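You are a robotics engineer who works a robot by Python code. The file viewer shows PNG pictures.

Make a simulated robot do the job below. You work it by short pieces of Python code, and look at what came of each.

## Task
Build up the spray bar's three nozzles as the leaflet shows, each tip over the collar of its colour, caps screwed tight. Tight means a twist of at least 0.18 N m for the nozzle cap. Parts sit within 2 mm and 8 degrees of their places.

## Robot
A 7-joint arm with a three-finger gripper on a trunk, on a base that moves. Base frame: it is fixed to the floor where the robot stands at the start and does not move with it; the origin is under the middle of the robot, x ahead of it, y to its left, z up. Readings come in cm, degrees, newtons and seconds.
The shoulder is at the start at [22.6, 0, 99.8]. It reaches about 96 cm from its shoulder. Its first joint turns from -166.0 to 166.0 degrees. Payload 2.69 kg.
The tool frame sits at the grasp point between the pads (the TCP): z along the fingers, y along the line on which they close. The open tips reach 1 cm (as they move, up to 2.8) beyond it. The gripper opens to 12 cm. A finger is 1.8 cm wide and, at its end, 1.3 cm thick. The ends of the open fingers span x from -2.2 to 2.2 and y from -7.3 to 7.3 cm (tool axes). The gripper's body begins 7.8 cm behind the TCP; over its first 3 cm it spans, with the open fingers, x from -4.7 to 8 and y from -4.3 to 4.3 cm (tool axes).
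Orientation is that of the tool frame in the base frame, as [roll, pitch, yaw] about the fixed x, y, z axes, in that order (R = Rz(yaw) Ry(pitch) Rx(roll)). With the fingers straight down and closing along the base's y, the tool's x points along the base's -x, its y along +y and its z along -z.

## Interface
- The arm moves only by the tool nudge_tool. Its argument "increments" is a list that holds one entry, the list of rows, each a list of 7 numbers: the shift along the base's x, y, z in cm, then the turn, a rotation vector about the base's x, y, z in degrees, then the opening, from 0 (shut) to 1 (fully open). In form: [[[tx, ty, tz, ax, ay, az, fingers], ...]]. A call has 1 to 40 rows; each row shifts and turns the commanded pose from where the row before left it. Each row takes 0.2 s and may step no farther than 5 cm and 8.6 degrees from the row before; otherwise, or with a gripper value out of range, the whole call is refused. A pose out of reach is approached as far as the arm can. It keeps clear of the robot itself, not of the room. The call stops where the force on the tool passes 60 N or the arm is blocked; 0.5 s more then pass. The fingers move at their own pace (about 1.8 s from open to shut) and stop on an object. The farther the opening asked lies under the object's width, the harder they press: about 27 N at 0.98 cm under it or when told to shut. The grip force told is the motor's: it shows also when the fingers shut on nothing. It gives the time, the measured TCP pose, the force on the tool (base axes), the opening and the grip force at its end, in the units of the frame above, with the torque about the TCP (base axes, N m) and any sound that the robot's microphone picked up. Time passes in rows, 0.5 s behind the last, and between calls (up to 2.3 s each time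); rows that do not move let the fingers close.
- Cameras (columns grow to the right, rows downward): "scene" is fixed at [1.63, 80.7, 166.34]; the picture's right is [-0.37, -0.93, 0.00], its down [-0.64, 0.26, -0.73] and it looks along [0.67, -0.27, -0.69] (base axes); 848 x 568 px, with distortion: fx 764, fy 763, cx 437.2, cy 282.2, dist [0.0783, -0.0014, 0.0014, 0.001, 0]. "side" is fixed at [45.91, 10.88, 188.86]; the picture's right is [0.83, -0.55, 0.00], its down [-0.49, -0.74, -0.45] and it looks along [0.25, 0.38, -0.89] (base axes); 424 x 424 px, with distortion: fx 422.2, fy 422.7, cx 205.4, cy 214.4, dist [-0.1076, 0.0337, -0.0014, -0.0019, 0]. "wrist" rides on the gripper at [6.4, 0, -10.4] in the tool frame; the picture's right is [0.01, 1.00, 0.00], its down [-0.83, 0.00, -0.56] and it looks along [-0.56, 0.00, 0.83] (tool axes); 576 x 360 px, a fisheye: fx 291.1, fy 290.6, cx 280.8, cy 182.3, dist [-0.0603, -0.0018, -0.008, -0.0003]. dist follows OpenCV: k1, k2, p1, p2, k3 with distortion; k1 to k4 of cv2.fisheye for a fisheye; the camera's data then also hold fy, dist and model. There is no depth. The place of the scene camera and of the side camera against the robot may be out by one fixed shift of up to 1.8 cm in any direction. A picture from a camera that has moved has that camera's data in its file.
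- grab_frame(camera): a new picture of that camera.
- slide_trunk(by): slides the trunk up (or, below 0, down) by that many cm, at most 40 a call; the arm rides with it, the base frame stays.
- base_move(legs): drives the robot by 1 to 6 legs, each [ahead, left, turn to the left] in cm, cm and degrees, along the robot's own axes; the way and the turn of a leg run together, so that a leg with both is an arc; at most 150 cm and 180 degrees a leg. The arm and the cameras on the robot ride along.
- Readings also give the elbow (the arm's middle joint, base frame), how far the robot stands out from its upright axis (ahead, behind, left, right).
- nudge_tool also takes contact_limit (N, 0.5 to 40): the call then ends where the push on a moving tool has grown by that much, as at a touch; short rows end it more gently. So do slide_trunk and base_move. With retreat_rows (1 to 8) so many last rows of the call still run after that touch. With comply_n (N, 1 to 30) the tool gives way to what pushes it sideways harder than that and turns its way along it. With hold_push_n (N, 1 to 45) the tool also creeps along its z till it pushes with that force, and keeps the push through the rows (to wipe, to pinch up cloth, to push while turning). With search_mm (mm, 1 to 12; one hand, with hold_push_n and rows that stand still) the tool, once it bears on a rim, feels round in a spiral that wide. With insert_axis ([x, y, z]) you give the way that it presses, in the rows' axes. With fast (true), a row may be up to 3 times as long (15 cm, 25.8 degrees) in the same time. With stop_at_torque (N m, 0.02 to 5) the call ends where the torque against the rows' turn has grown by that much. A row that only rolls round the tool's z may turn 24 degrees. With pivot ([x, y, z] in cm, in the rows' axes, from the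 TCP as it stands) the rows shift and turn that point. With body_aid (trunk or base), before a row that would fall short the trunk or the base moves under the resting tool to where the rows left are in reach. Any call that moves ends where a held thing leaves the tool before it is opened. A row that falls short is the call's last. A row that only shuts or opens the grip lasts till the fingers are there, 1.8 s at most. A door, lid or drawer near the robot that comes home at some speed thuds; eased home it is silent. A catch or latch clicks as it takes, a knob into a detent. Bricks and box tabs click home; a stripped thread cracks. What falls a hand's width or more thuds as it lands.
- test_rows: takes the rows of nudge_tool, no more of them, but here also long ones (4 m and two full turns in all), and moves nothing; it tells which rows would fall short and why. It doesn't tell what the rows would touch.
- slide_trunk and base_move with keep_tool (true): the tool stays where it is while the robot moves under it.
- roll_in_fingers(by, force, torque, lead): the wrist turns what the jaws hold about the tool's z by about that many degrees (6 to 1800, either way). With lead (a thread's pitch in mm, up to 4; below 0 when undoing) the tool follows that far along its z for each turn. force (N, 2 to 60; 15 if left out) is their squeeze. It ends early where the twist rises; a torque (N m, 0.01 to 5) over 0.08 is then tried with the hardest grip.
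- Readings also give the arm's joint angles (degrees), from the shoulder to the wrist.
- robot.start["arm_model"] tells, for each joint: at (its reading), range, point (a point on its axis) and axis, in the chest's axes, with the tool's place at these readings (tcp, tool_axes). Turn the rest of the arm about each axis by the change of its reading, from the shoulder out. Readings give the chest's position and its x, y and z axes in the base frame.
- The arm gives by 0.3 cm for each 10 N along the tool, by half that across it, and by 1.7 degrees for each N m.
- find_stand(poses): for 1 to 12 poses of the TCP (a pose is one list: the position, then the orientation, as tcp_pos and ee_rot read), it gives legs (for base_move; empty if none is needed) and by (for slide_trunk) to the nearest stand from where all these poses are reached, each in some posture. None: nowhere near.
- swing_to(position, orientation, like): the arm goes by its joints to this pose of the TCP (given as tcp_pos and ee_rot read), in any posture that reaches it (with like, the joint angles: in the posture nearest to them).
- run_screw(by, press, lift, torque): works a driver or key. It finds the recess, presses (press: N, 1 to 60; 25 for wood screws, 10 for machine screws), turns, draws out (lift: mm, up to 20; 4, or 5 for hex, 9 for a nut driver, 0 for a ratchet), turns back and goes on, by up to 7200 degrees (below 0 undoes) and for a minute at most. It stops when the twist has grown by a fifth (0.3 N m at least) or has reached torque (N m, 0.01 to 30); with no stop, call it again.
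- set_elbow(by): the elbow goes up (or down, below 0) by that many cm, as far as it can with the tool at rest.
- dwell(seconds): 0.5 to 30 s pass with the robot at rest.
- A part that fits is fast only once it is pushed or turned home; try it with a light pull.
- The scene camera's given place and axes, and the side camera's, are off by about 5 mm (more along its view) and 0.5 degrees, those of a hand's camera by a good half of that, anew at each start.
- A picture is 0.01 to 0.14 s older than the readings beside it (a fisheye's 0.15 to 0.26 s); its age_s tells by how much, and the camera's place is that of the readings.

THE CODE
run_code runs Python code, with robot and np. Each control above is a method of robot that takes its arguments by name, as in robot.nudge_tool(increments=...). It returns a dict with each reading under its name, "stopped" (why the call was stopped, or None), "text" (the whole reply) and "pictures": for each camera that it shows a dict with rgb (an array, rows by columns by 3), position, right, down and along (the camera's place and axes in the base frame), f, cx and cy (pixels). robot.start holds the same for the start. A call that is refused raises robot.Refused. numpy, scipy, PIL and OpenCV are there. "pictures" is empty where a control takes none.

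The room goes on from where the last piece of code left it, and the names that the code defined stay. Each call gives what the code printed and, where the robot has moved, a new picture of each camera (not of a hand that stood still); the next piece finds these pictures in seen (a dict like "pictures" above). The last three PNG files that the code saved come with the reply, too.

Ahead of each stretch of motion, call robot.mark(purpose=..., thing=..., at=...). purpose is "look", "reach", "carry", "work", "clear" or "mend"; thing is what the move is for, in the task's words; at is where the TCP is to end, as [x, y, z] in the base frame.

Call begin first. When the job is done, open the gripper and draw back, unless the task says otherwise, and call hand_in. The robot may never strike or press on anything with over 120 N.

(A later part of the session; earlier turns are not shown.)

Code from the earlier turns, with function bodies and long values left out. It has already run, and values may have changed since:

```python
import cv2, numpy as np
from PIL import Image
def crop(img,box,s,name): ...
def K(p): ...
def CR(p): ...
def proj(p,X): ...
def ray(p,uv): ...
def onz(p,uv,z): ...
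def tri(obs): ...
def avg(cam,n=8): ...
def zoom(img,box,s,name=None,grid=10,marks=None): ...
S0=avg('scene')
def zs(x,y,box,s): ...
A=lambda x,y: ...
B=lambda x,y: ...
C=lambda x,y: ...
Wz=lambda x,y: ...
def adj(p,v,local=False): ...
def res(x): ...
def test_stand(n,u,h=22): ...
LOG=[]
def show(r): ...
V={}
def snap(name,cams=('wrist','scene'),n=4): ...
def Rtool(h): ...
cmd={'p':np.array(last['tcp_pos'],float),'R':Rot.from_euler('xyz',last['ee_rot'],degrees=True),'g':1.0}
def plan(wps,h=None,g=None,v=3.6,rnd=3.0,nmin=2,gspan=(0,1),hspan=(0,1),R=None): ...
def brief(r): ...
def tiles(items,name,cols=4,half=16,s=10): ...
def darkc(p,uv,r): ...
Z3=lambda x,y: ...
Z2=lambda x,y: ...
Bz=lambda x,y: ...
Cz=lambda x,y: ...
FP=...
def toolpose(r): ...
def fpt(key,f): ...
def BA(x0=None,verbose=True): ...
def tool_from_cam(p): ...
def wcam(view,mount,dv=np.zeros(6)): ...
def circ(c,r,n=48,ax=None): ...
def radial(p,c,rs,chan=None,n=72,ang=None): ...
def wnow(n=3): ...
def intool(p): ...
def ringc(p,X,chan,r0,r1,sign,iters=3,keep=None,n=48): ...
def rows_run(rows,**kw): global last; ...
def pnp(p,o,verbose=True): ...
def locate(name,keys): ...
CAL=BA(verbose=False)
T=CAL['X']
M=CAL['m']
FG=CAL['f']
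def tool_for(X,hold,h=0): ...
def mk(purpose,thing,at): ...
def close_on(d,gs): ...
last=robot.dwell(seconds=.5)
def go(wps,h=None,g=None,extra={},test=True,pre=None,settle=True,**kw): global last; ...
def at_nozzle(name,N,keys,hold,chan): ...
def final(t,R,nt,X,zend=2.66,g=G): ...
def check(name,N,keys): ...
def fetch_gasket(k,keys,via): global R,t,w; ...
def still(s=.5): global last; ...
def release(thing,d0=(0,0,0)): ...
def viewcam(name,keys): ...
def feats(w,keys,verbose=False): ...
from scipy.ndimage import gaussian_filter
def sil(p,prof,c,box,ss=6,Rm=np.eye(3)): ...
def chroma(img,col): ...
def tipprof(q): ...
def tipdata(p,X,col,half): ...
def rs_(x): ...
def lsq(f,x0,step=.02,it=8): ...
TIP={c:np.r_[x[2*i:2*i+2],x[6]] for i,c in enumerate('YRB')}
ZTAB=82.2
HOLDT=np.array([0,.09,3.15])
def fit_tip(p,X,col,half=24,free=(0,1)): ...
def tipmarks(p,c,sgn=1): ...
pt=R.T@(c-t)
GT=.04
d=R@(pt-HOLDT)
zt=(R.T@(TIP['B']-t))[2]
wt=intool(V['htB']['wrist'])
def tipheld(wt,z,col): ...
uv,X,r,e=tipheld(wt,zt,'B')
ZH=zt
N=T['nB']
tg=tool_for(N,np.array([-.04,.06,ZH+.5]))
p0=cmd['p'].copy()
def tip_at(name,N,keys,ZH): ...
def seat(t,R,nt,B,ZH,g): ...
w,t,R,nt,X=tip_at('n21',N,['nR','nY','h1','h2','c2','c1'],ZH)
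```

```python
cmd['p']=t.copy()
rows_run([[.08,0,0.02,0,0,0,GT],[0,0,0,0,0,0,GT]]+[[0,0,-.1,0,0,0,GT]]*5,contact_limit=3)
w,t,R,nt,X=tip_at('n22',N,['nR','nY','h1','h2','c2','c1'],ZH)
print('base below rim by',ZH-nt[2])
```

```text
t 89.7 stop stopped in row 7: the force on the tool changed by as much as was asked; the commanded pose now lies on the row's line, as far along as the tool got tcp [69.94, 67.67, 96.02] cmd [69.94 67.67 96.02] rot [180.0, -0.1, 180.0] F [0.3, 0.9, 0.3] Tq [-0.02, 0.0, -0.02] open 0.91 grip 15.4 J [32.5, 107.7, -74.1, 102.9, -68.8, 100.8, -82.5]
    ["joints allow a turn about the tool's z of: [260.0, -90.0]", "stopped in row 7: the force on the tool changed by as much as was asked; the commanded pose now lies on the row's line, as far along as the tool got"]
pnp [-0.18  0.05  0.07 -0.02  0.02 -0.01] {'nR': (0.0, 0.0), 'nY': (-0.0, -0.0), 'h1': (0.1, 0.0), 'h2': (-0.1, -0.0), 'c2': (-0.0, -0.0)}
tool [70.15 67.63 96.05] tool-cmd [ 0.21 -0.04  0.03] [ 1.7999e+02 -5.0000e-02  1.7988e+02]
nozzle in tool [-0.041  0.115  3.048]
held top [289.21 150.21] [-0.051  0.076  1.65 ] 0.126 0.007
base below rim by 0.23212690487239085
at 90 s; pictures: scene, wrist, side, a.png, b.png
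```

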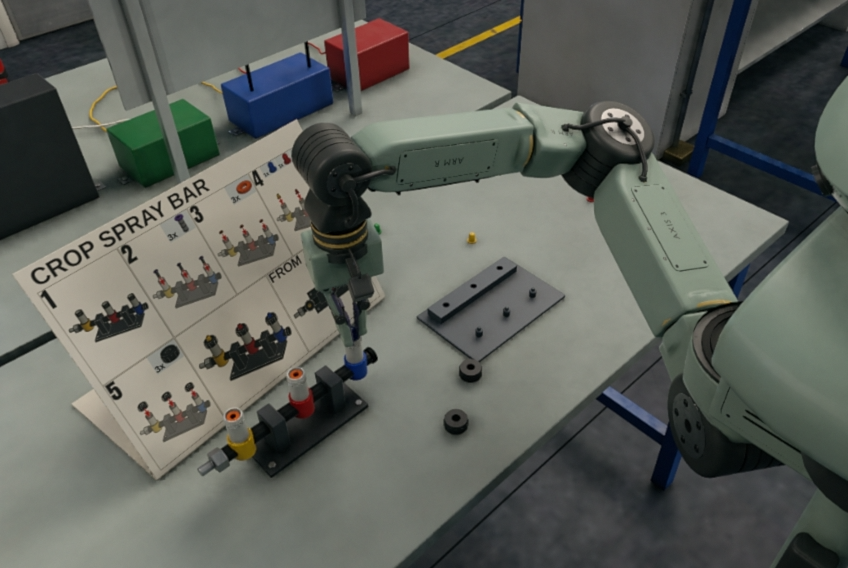

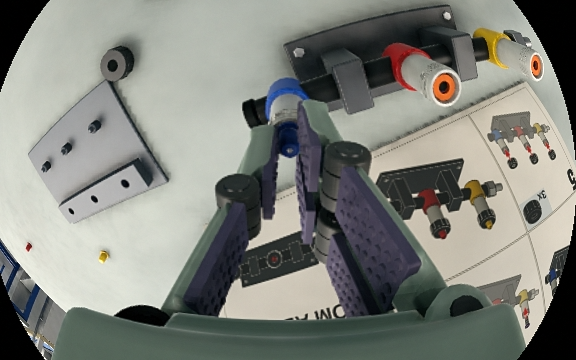

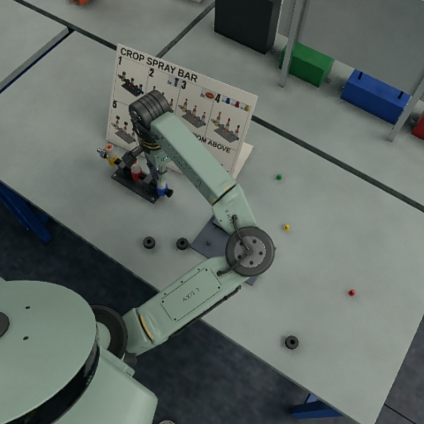

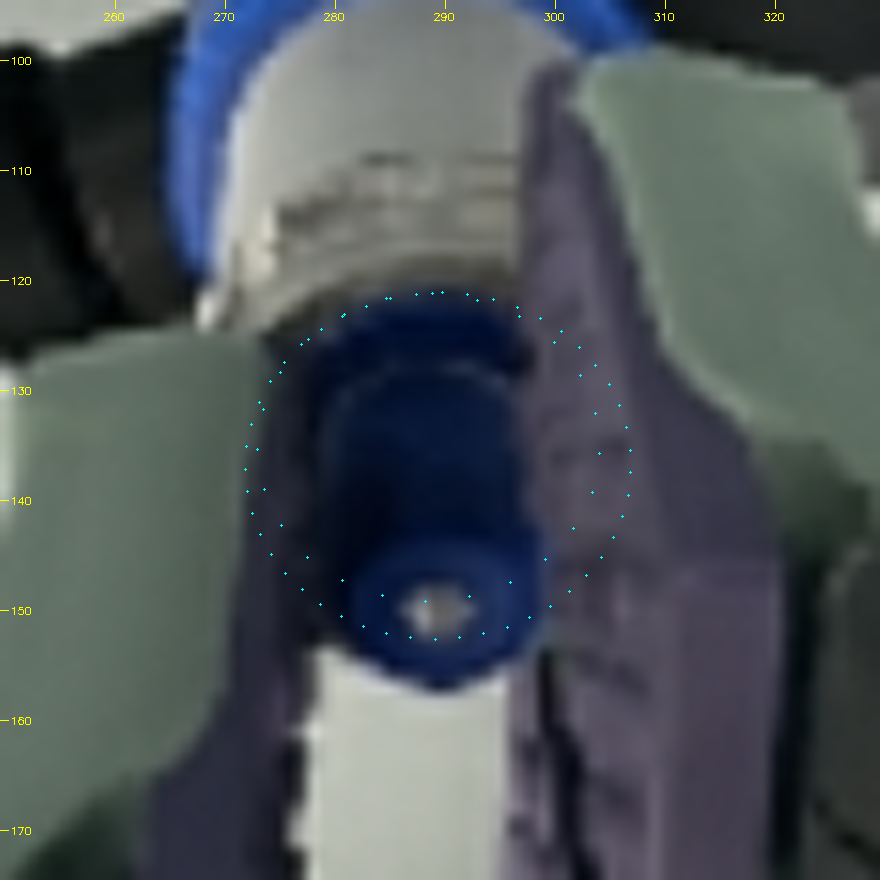

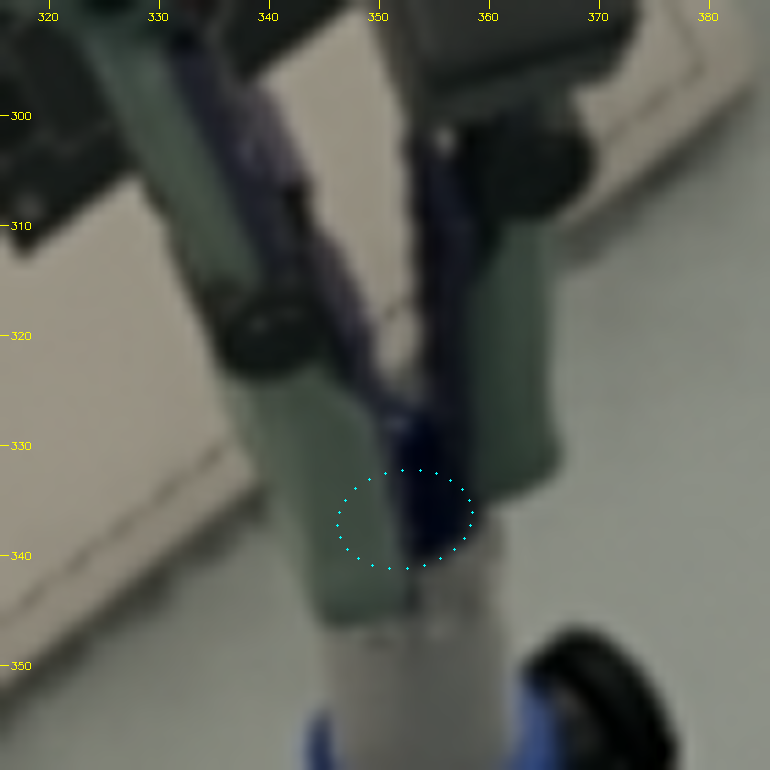

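```python
def release_tip(thing,d0=(0,0,0)):
    mk('clear',thing,cmd['p']+[0,0,2.8])
    rows_run([list(d0)+[0,0,0,.07],[0,0,0,0,0,0,.1],[0,0,.02,0,0,0,.15],[0,0,.05,0,0,0,.2],[0,0,.5,0,0,0,.22],[0,0,1.1,0,0,0,.22],[0,0,.9,0,0,0,.22],[0,0,.25,0,0,0,.22]])
cmd['p']=t.copy()
release_tip('blue tip',(0,.03,0))
w,t,R=check('n23',N,['nR','nY','h1','h2','c2','c1'])
def tipcheck(w,N):
    uv,X,r,e=ringc(w,N+[0,0,1.63-.22],None,.02,.3,-1,iters=4); print('tip top off axis',(X-N).round(3),r,e)
    u,v=proj(w,N)[0].astype(int); zoom(w['rgb'],(u-35,v-35,u+35,v+35),11,'a.png',marks=np.r_[proj(w,circ(N,.89)),tipmarks(w,N-[0,0,.22])])
tipcheck(w,N)
```

```text
t 92.1 stop None tcp [69.84, 67.94, 98.91] cmd [70.15 67.66 98.87] rot [180.0, 0.0, 180.0] F [-0.2, -0.8, -0.4] Tq [0.0, -0.03, -0.01] open 2.68 grip 0.1 J [31.6, 109.7, -72.1, 100.0, -66.8, 103.1, -83.1]
    ["joints allow a turn about the tool's z of: [260.0, -90.0]"]
pnp [ 0.03 -0.08  0.09 -0.02  0.   -0.  ] {'nR': (-0.0, 0.0), 'nY': (0.1, -0.0), 'h1': (-0.1, -0.1), 'h2': (0.0, 0.1), 'c2': (-0.0, -0.0)}
tool [70.08 67.86 98.85] tool-cmd [-0.07  0.2  -0.03] [ 1.7999e+02 -8.0000e-02  1.7986e+02]
tip top off axis [ 0.031 -0.061  1.41 ] 0.11370079659032163 0.012854984278306086
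at 92 s; pictures: scene, wrist, side, b.png, a.png
```

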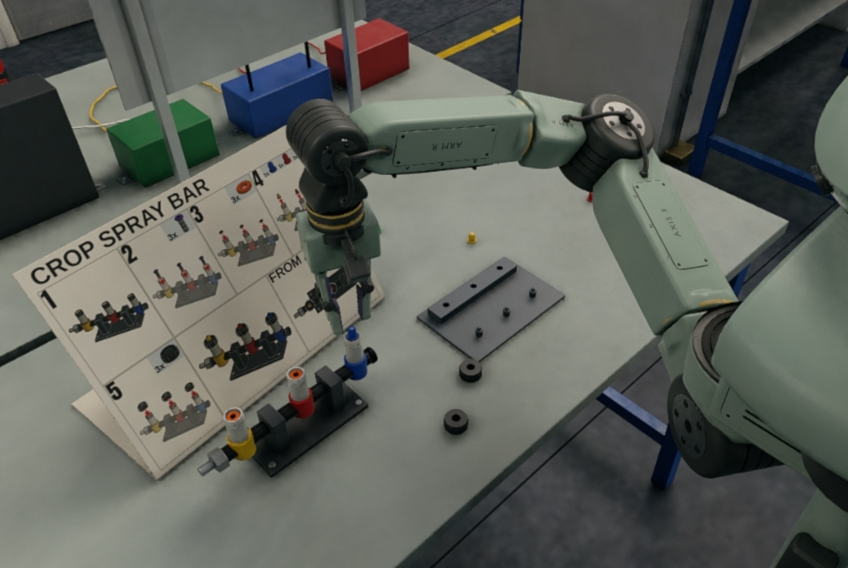

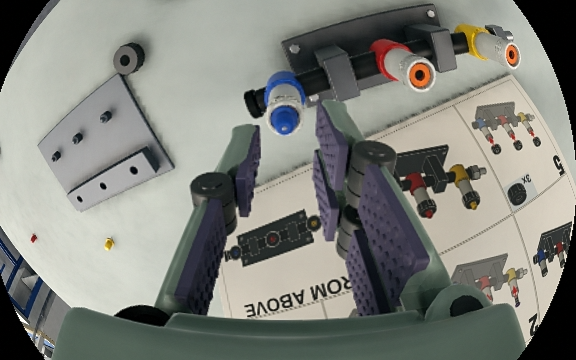

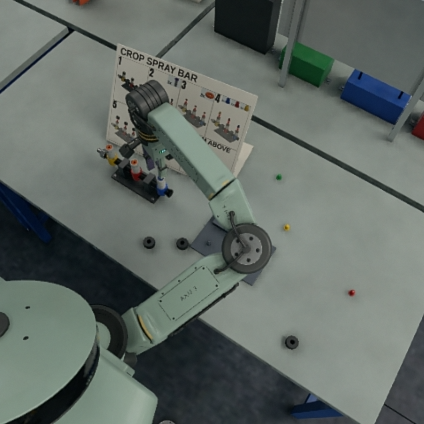

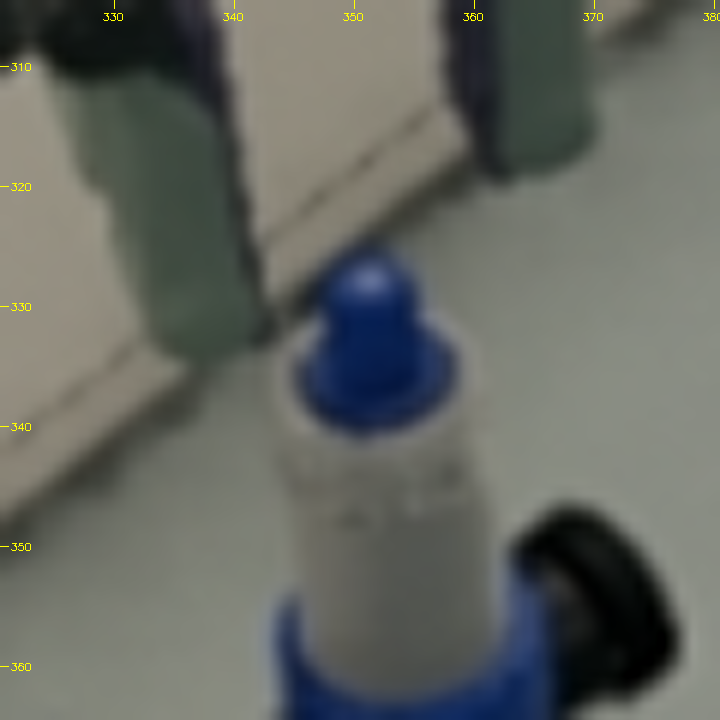

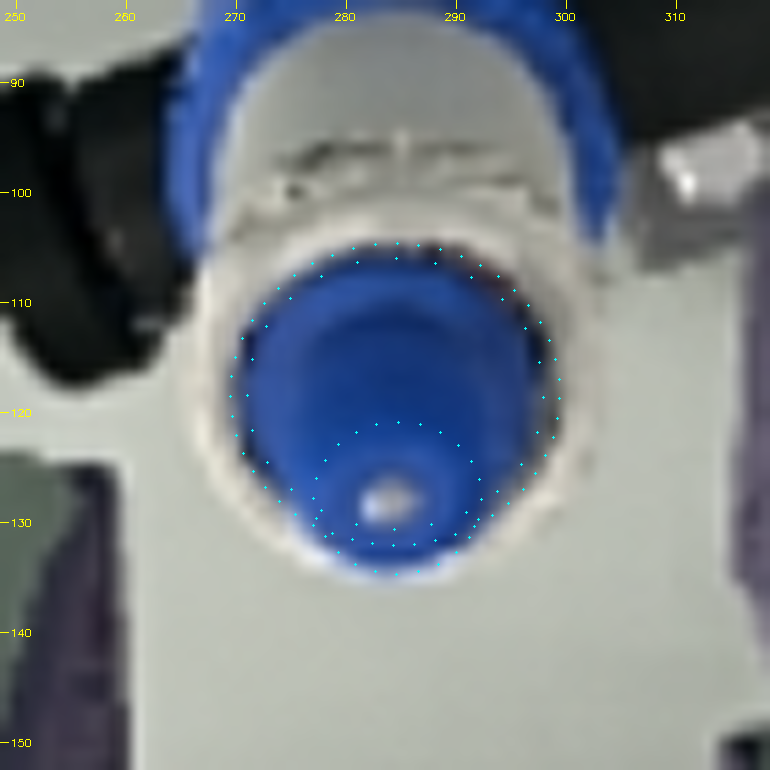

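```python
cmd['p']=t.copy()
tgt=tool_for(TIP['R'],HOLDT+[0,0,.05],-20); mk('reach','red tip',tgt)
go([[76,57,98.8],tgt+[0,0,6],tgt],h=-20,g=.22,v=3.8,hspan=(0,.9)); still()
snap('gtR',('wrist','scene'))
w,t,R=wcam('gtR',M); print(t,t-cmd['p'])
c,e=fit_tip(w,TIP['R'],'R',half=22); pt=R.T@(c-t); print(c,e,'in tool',pt)
zoom(w['rgb'],(230,90,350,210),7,'a.png',marks=tipmarks(w,c))
FPm=[fpt(k,np.r_[FG[:4],last['opening']/2,last['opening']/2+.19]) for k in FP]
zoom(V['gtR']['scene']['rgb'],(555,150,630,220),11,'b.png',marks=proj(CAL['S'],[t+R@f for f in FPm]))
```

```text
t 96.4 stop None tcp [95.96, 15.56, 85.28] cmd [96.07 15.73 85.4 ] rot [179.6, 0.0, 160.0] F [1.0, 0.5, -0.4] Tq [-0.01, -0.04, 0.0] open 2.68 grip 0.0 J [77.0, 97.9, -86.6, 71.5, -83.2, 95.4, -142.3]
    ["joints allow a turn about the tool's z of: [320.0, -30.0]"]
t 96.9 stop None tcp [95.95, 15.57, 85.31] cmd [96.07 15.73 85.4 ] rot [179.6, 0.1, 160.0] F [0.1, -0.6, 0.2] Tq [-0.02, 0.01, 0.03] open 2.68 grip 0.0 J [77.1, 97.9, -86.6, 71.6, -83.2, 95.4, -142.2]
    ['mean force: [-0.1, 0.16, -0.15]']
[96.20193734 15.5958346  85.52832945] [ 0.13641385 -0.13306264  0.12832945]
[96.17909762 16.09124451 82.2       ] 361.00271001134297 in tool [0.19282332 0.43293516 3.33153356]
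at 97 s; pictures: scene, wrist, side, a.png, b.png
```

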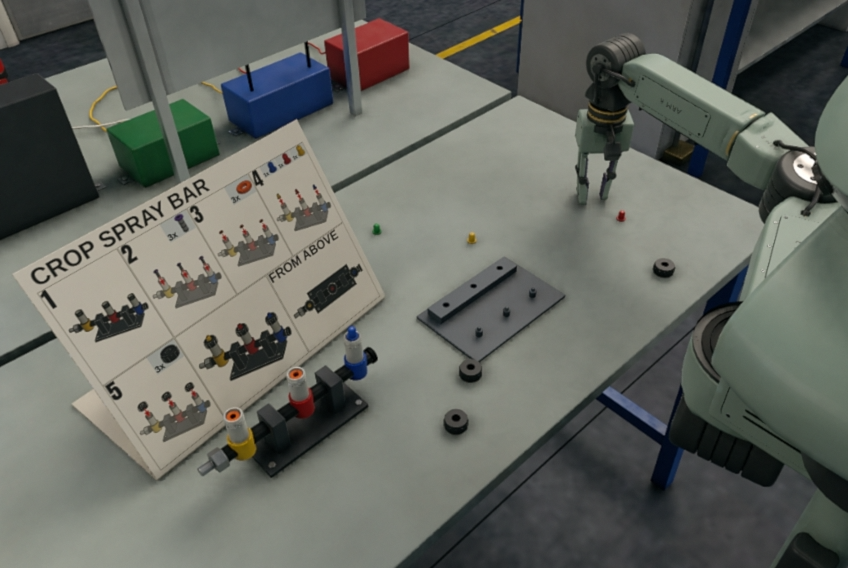

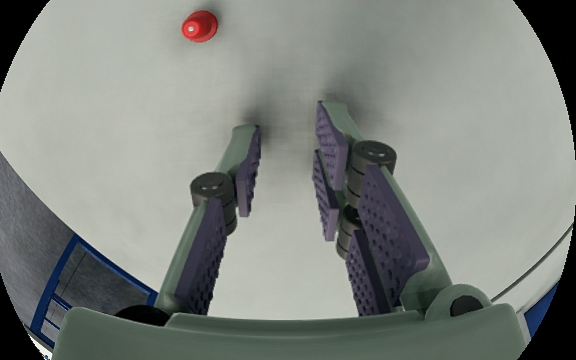

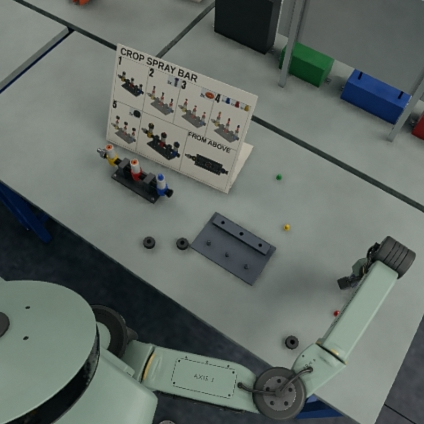

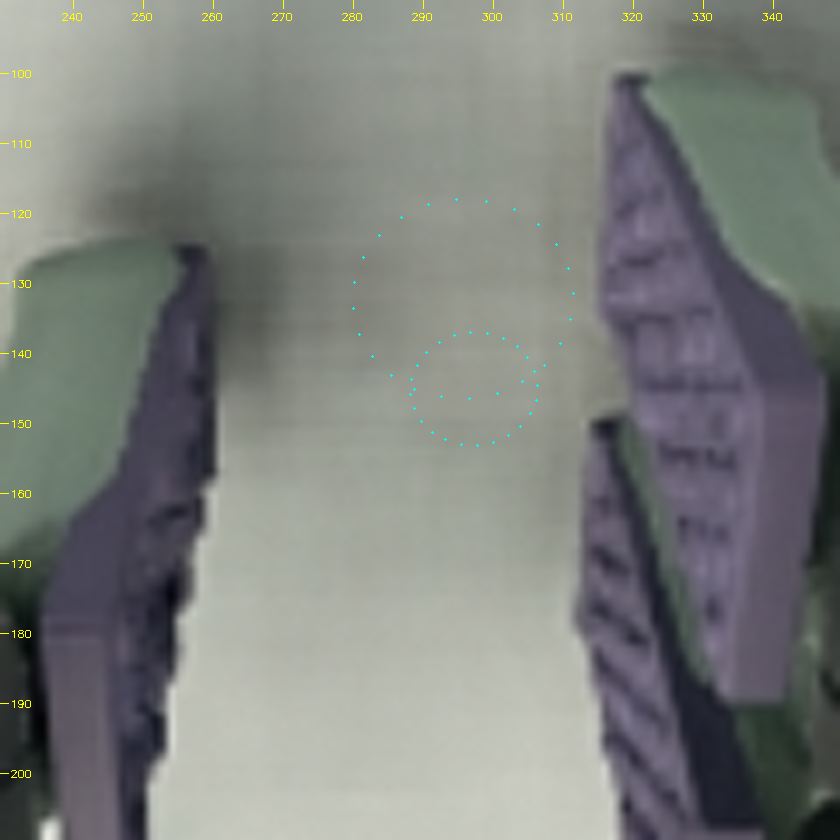

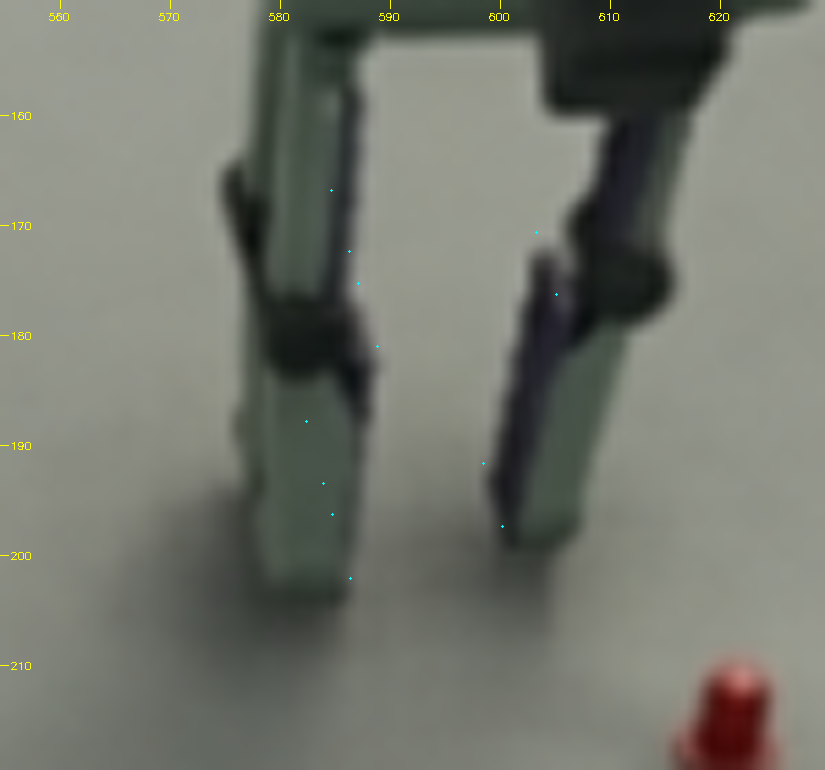

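```python
print(LOG[-1][1]['text'])
snap('gtR',('wrist','scene','side'))
Sn=dict(CAL['S']); Sn['rgb']=V['gtR']['scene']['rgb']; Dn=dict(CAL['D']); Dn['rgb']=V['gtR']['side']['rgb']
X,e=tri([(Sn,(621,216)),(Dn,(336,313)),(w,(198,27))]); print(X,e)
c0=np.r_[X[:2],ZTAB]
for nm,p in(('scene',Sn),('side',Dn),('wrist',w)):
    c,e=fit_tip(p,c0,'R',half=22 if nm=='wrist' else 10); print(nm,c.round(2),round(e,1))
print('in tool',R.T@(c-t))
zoom(w['rgb'],(165,0,235,60),10,'a.png',marks=tipmarks(w,c))
df=np.abs(Sn['rgb'].astype(int)-S0['rgb'].astype(int)).sum(2)
Image.fromarray(np.clip(df*2,0,255).astype(np.uint8)).save('b.png')
```

```text
time: 96.4
tcp_pos: [95.96, 15.56, 85.28]
ee_rot: [179.6, 0.0, 160.0]
force: [1.0, 0.5, -0.4]
torque: [-0.01, -0.04, 0.0]
opening: 2.68
grasp_force: 0.0
joint angles: [77.0, 97.9, -86.6, 71.5, -83.2, 95.4, -142.3]
elbow: [60.64, 7.92, 104.9]
joints allow a turn about the tool's z of: [320.0, -30.0]
trunk travel left (down, up): [-57.4, 3.9]
robot x, y, heading: [16.42, 25.97, 22.5]
stands out: [74.2, 30.6, 30.6, 45.3]
chest position: [27.96, 31.15, 99.73]
chest axes: [[0.9236, 0.3834, -0.0001], [-0.3834, 0.9236, 0.0], [0.0001, 0.0, 1.0]]
[89.2528461  13.85569331 82.71102874] [array([-0.2,  0.1]), array([0.7, 0.1]), array([ 1. , -2.9])]
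scene [89.3  13.79 82.2 ] 0.5
side [89.24 14.08 82.2 ] 1.0
wrist [89.35 13.76 82.2 ] 14.1
in tool [ 5.81831494 -4.09080898  3.29469758]
at 97 s; pictures: a.png, b.png
```

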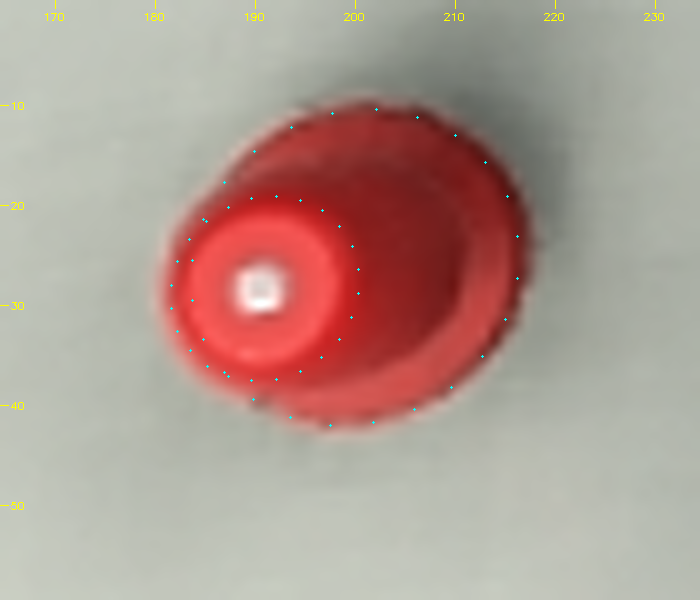

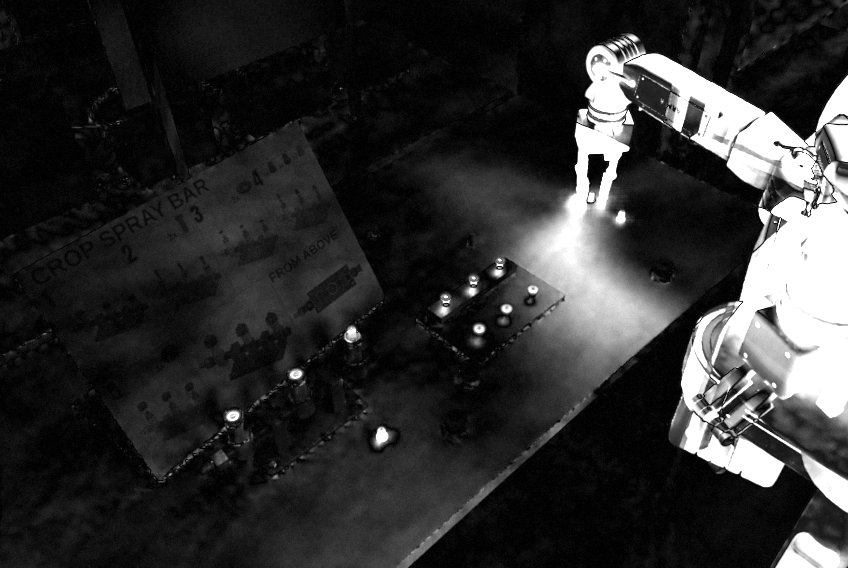

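```python
TIP['R']=np.array([89.3,13.78,ZTAB])
tgt=tool_for(TIP['R'],HOLDT+[0,0,.05],-24); mk('mend','red tip (found 7 cm from its first place)',tgt)
p0=cmd['p'].copy()
go([p0+[0,0,3.6],tgt+[0,0,3.6],tgt],h=-24,g=.22,v=1.8,rnd=2.0); still()
snap('gtR2',('wrist','scene'))
w,t,R=wcam('gtR2',M); print(t,t-cmd['p'])
c,e=fit_tip(w,TIP['R'],'R',half=22); pt=R.T@(c-t); print(c,e,'in tool',pt)
zoom(w['rgb'],(230,90,350,210),7,'a.png',marks=tipmarks(w,c))
zoom(V['gtR2']['scene']['rgb'],(585,170,660,240),11,'b.png',marks=proj(CAL['S'],[t+R@f for f in FPm]))
```

```text
t 99.5 stop None tcp [89.25, 13.6, 85.42] cmd [89.26 13.7  85.4 ] rot [179.7, 0.1, 156.2] F [0.5, 0.9, -0.3] Tq [-0.04, -0.01, -0.03] open 2.68 grip 0.1 J [89.2, 98.1, -85.0, 87.4, -81.9, 95.1, -134.7]
    ["joints allow a turn about the tool's z of: [240.0, -30.0]"]
t 100.0 stop None tcp [89.24, 13.59, 85.44] cmd [89.26 13.7  85.4 ] rot [179.7, 0.1, 156.2] F [-0.3, -0.3, -0.1] Tq [0.01, 0.01, 0.01] open 2.68 grip 0.1 J [89.2, 98.1, -85.0, 87.4, -81.9, 95.1, -134.7]
    ['mean force: [0.56, -0.03, 0.28]']
[89.40653369 13.54159294 85.39533242] [ 0.14313999 -0.15618797 -0.00466758]
[89.35419137 13.79423714 82.2       ] 48.20072344031083 in tool [0.15087813 0.18976471 3.19655178]
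at 100 s; pictures: scene, wrist, side, a.png, b.png
```

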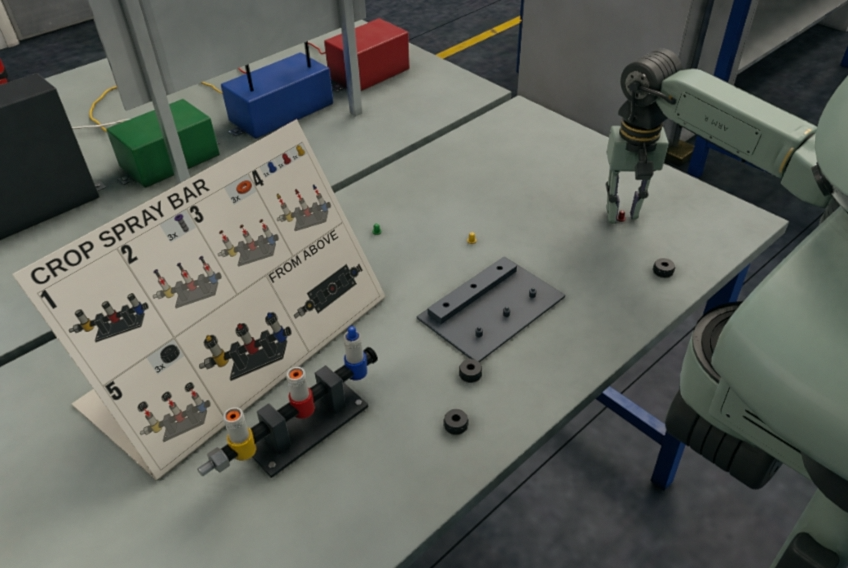

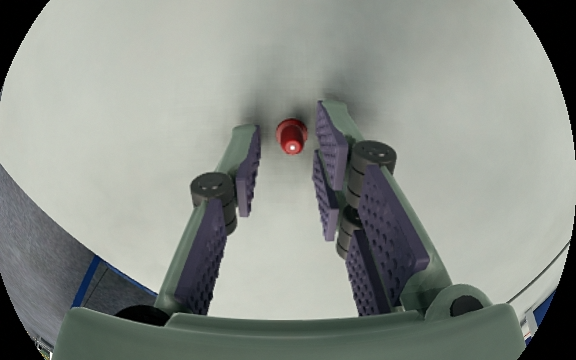

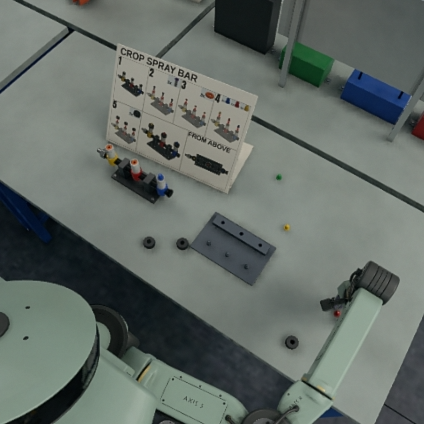

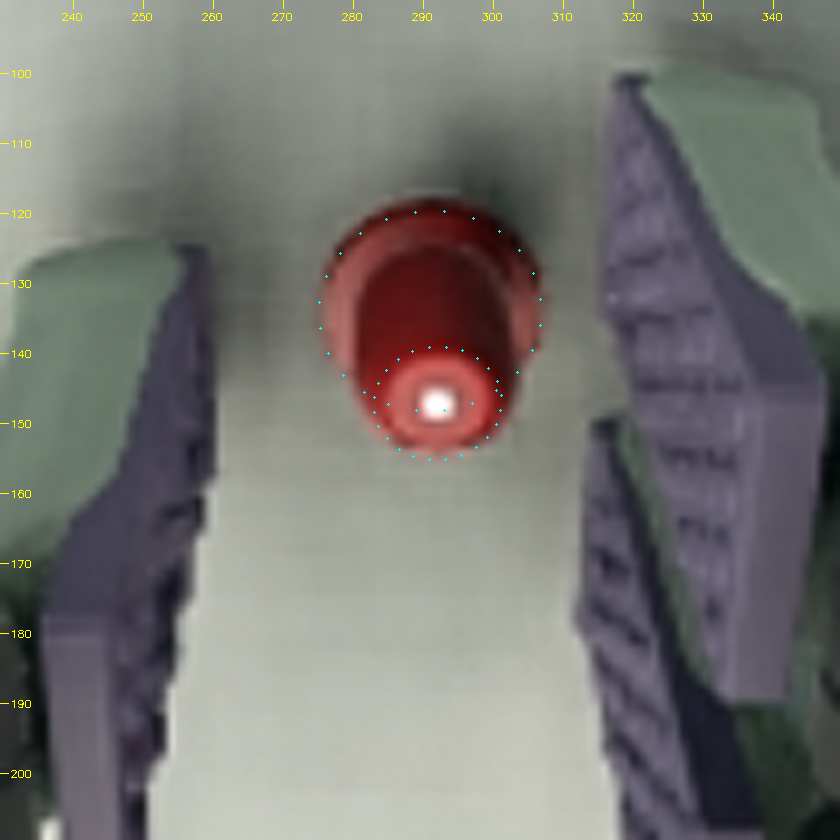

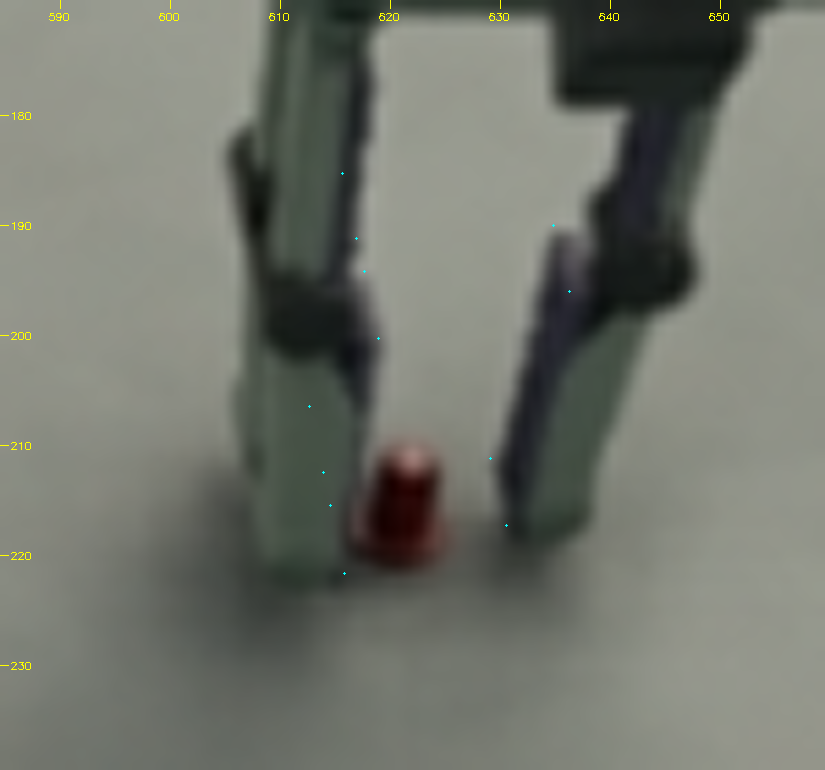

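```python
HOLDT=np.array([-.03,.07,3.2])
d=R@(pt-HOLDT); cmd['p']=t.copy()
close_on(d,[.17,.125,.09,.065,GT])
assert .8<last['opening']<1.1
snap('htR',('wrist',))
wt=intool(V['htR']['wrist']); uv,X,r,e=tipheld(wt,3.2,'R'); print(uv,X,r,e)
ZH=3.28-(uv[1]-150.2)*.1; print('ZH',ZH)
zoom(wt['rgb'],(250,100,330,180),8,'c.png',marks=tipmarks(wt,np.r_[-.05,.065,ZH],-1))
assert abs(ZH-3.2)<.3
N=T['nR']; tg=tool_for(N,np.array([-.03,.06,ZH+.5])); mk('carry','red tip onto the red nozzle',tg-[0,0,.7])
p0=cmd['p'].copy()
go([p0+[0,0,7],[73,56,100],np.r_[tg[:2],100],tg],h=0,hspan=(.1,.85),v=3.8,rnd=3.5,pre=[[0,0,.3,0,0,0,GT]]); still()
w,t,R,nt,X=tip_at('n24',N,['nY','h1','h2','c2','c1'],ZH)
```

```text
t 101.3 stop None tcp [89.18, 13.66, 85.22] cmd [89.29 13.72 85.4 ] rot [179.7, 0.1, 155.7] F [-1.1, 0.0, 0.3] Tq [-0.01, 0.0, -0.03] open 0.91 grip 13.1 J [89.3, 98.1, -85.0, 87.8, -82.0, 95.0, -134.0]
    ['mean force: [-0.03, -0.48, 0.15]', "joints allow a turn about the tool's z of: [240.0, -30.0]"]
[290.32145144 149.5671995 ] [0.02561415 0.12420718 1.57      ] 0.22687546904367958 0.02326480583256321
ZH 3.3432800497812383
t 106.4 stop None tcp [66.65, 76.18, 96.89] cmd [66.78 76.03 96.85] rot [180.0, -0.2, 179.7] F [0.2, 0.2, 0.1] Tq [0.0, 0.01, -0.01] open 0.91 grip 12.4 J [18.7, 112.4, -80.0, 93.2, -66.7, 97.9, -79.0]
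    ["joints allow a turn about the tool's z of: [250.0, -90.0]"]
t 106.9 stop None tcp [66.64, 76.17, 96.92] cmd [66.78 76.03 96.85] rot [179.9, -0.2, 179.7] F [-0.2, 0.5, 0.8] Tq [-0.02, -0.01, 0.03] open 0.91 grip 12.8 J [18.7, 112.4, -80.0, 93.2, -66.7, 97.9, -79.1]
    ['mean force: [0.11, 0.28, 0.42]']
pnp [-0.   -0.05 -0.01 -0.01  0.01 -0.06] {'nY': (-0.0, 0.0), 'h1': (0.1, 0.1), 'h2': (-0.2, -0.0), 'c2': (0.0, -0.1), 'c1': (-0.0, 0.0)}
tool [66.71 76.04 96.95] tool-cmd [-0.08  0.01  0.1 ] [179.91  -0.22 179.65]
nozzle in tool [-0.121  0.049  3.943]
held top [291.79 149.57] [-0.049  0.198  1.713] 0.224 0.027
at 107 s; pictures: scene, wrist, side, c.png, a.png, b.png
```

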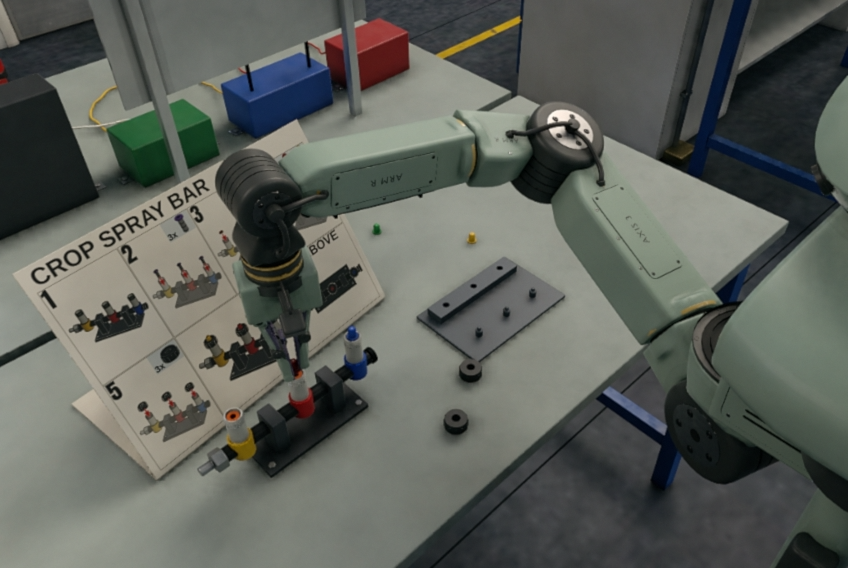

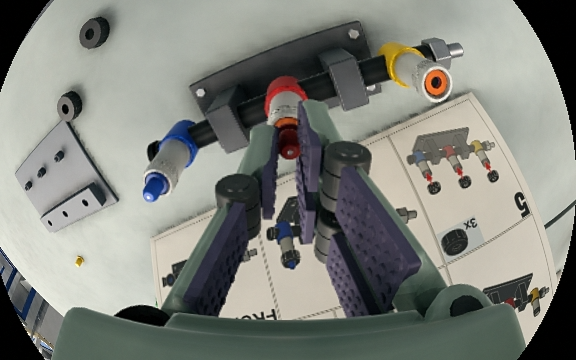

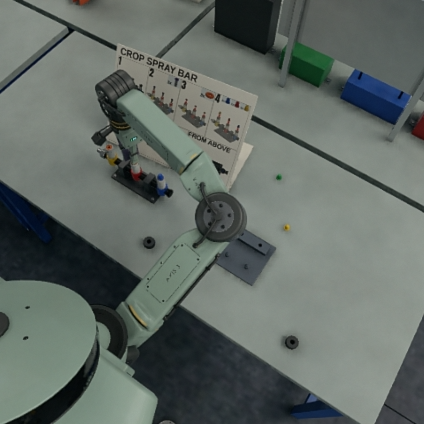

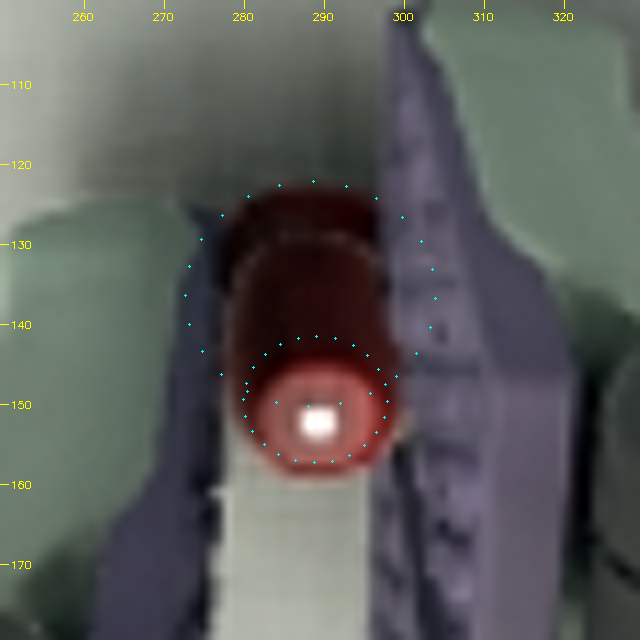

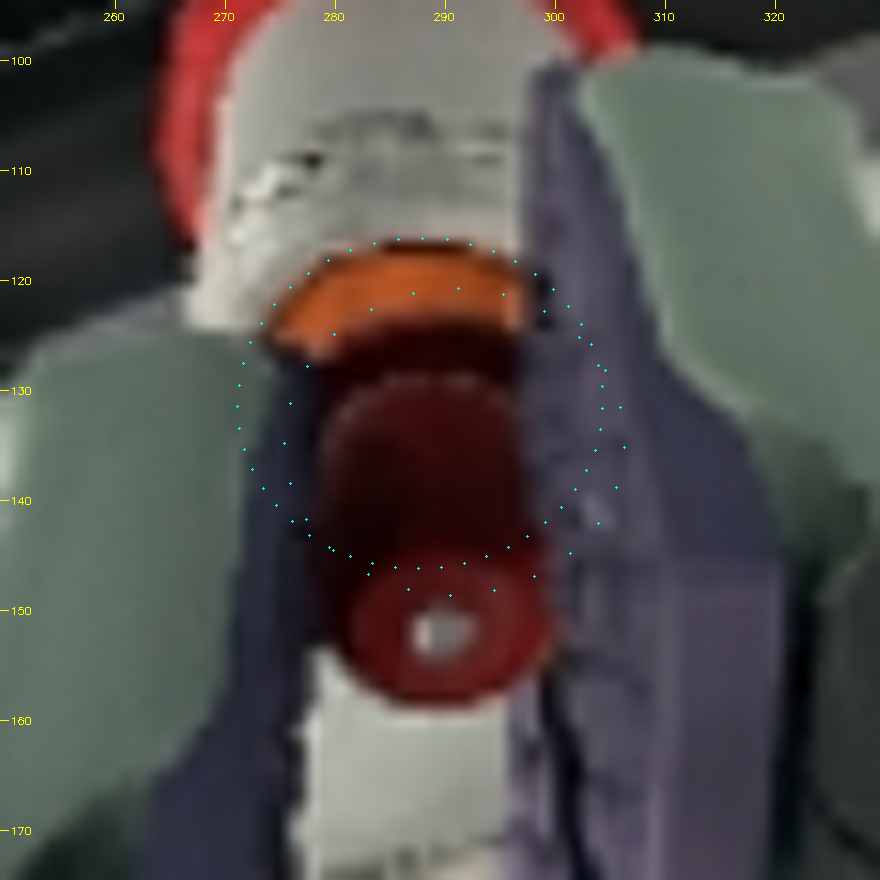

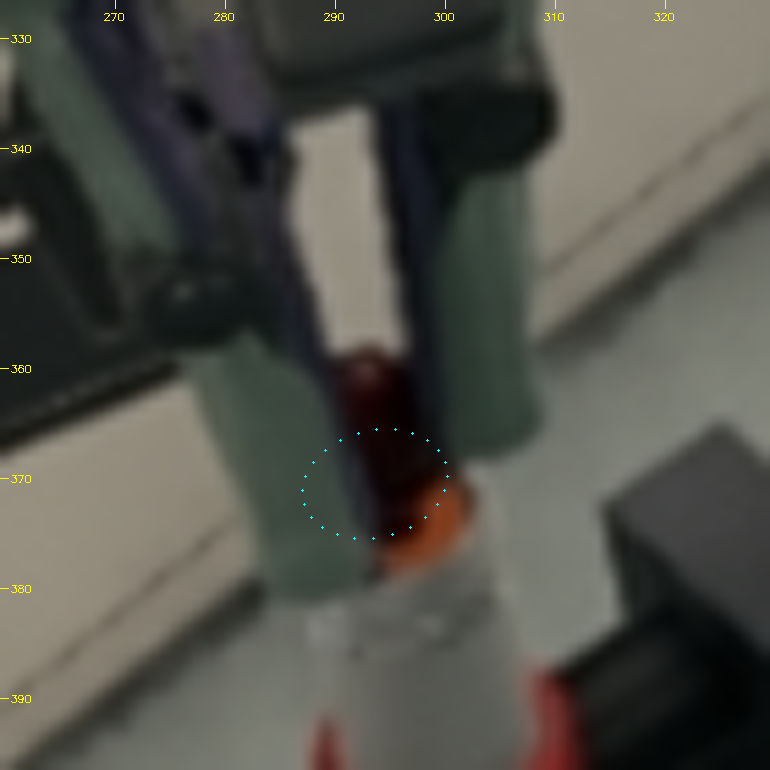

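```python
def tipheld(wt,z,col):
    g=wt['rgb'].astype(float).min(2); g=gaussian_filter(g,1.0)
    u0,v0=proj(wt,[-.04,.07,z-1.63])[0].round().astype(int); sub=g[v0-5:v0+6,u0-4:u0+5]
    iy,ix=np.unravel_index(sub.argmax(),sub.shape); uv=np.array([u0-4+ix,v0-5+iy],float)
    X=onz(wt,uv,z-1.63)[0]
    return ringc(wt,X,[0,0,1] if col!='B' else [1,0,0],.02,.26,-1,iters=4)
ZH=3.08
print(tipheld(intool(V['n24']['wrist']),ZH,'R'))
seat(t,R,nt,(-.025,.07),ZH,GT)
def tip_at(name,N,keys,ZH,col):
    snap(name,('wrist','scene'))
    w,t,R,o=locate(name,keys)
    nt=R.T@(N-t); print('nozzle in tool',nt.round(3))
    wt=intool(V[name]['wrist']); uv,X,r,e=tipheld(wt,ZH,col); print('held top',uv.round(2),X.round(3),round(r,3),round(e,3))
    zoom(w['rgb'],(250,95,330,175),11,'a.png',marks=np.r_[proj(w,circ(N,.89)),proj(wt,circ(np.r_[X[:2],ZH],.8,24))])
    u,v=proj(CAL['S'],N)[0].astype(int); zoom(V[name]['scene']['rgb'],(u-35,v-45,u+35,v+25),11,'b.png',marks=proj(CAL['S'],circ(t+R@np.r_[X[:2],ZH],.8,24)))
    print('base below rim by',ZH-nt[2])
    return w,t,R,nt,X
w,t,R,nt,X=tip_at('n25',N,['nY','h1','h2','c2','c1'],ZH,'R')
```

```text
(array([289.46901805, 152.15063713]), array([-0.04630034,  0.08370876,  1.45      ]), np.float64(0.11968300108790589), np.float64(0.007310923736463224))
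t 108.7 stop stopped in row 6: the force on the tool changed by as much as was asked; the commanded pose now lies on the row's line, as far along as the tool got tcp [66.56, 76.01, 95.8] cmd [66.56 76.01 95.8 ] rot [179.9, -0.2, 179.7] F [0.3, -0.3, 0.6] Tq [-0.01, 0.03, -0.01] open 0.91 grip 12.0 J [19.0, 111.7, -80.6, 94.1, -67.4, 97.0, -78.8]
    ["joints allow a turn about the tool's z of: [250.0, -90.0]", "stopped in row 6: the force on the tool changed by as much as was asked; the commanded pose now lies on the row's line, as far along as the tool got"]
h2 [ 61.2  217.88] [-0.09  0.03  0.  ] 0.501 0.033 False
pnp [ 0.15 -0.01  0.05  0.04  0.06 -0.1 ] {'nY': (0.0, 0.1), 'h1': (-0.0, -0.1), 'c2': (0.1, -0.1), 'c1': (-0.1, 0.1)}
tool [66.78 76.   95.9 ] tool-cmd [ 0.22 -0.01  0.1 ] [ 1.7988e+02 -1.5000e-01  1.7964e+02]
nozzle in tool [-0.043  0.086  2.895]
held top [289.46 152.19] [-0.049  0.083  1.45 ] 0.117 0.008
base below rim by 0.18521610076705297
at 109 s; pictures: scene, wrist, side, a.png, b.png
```

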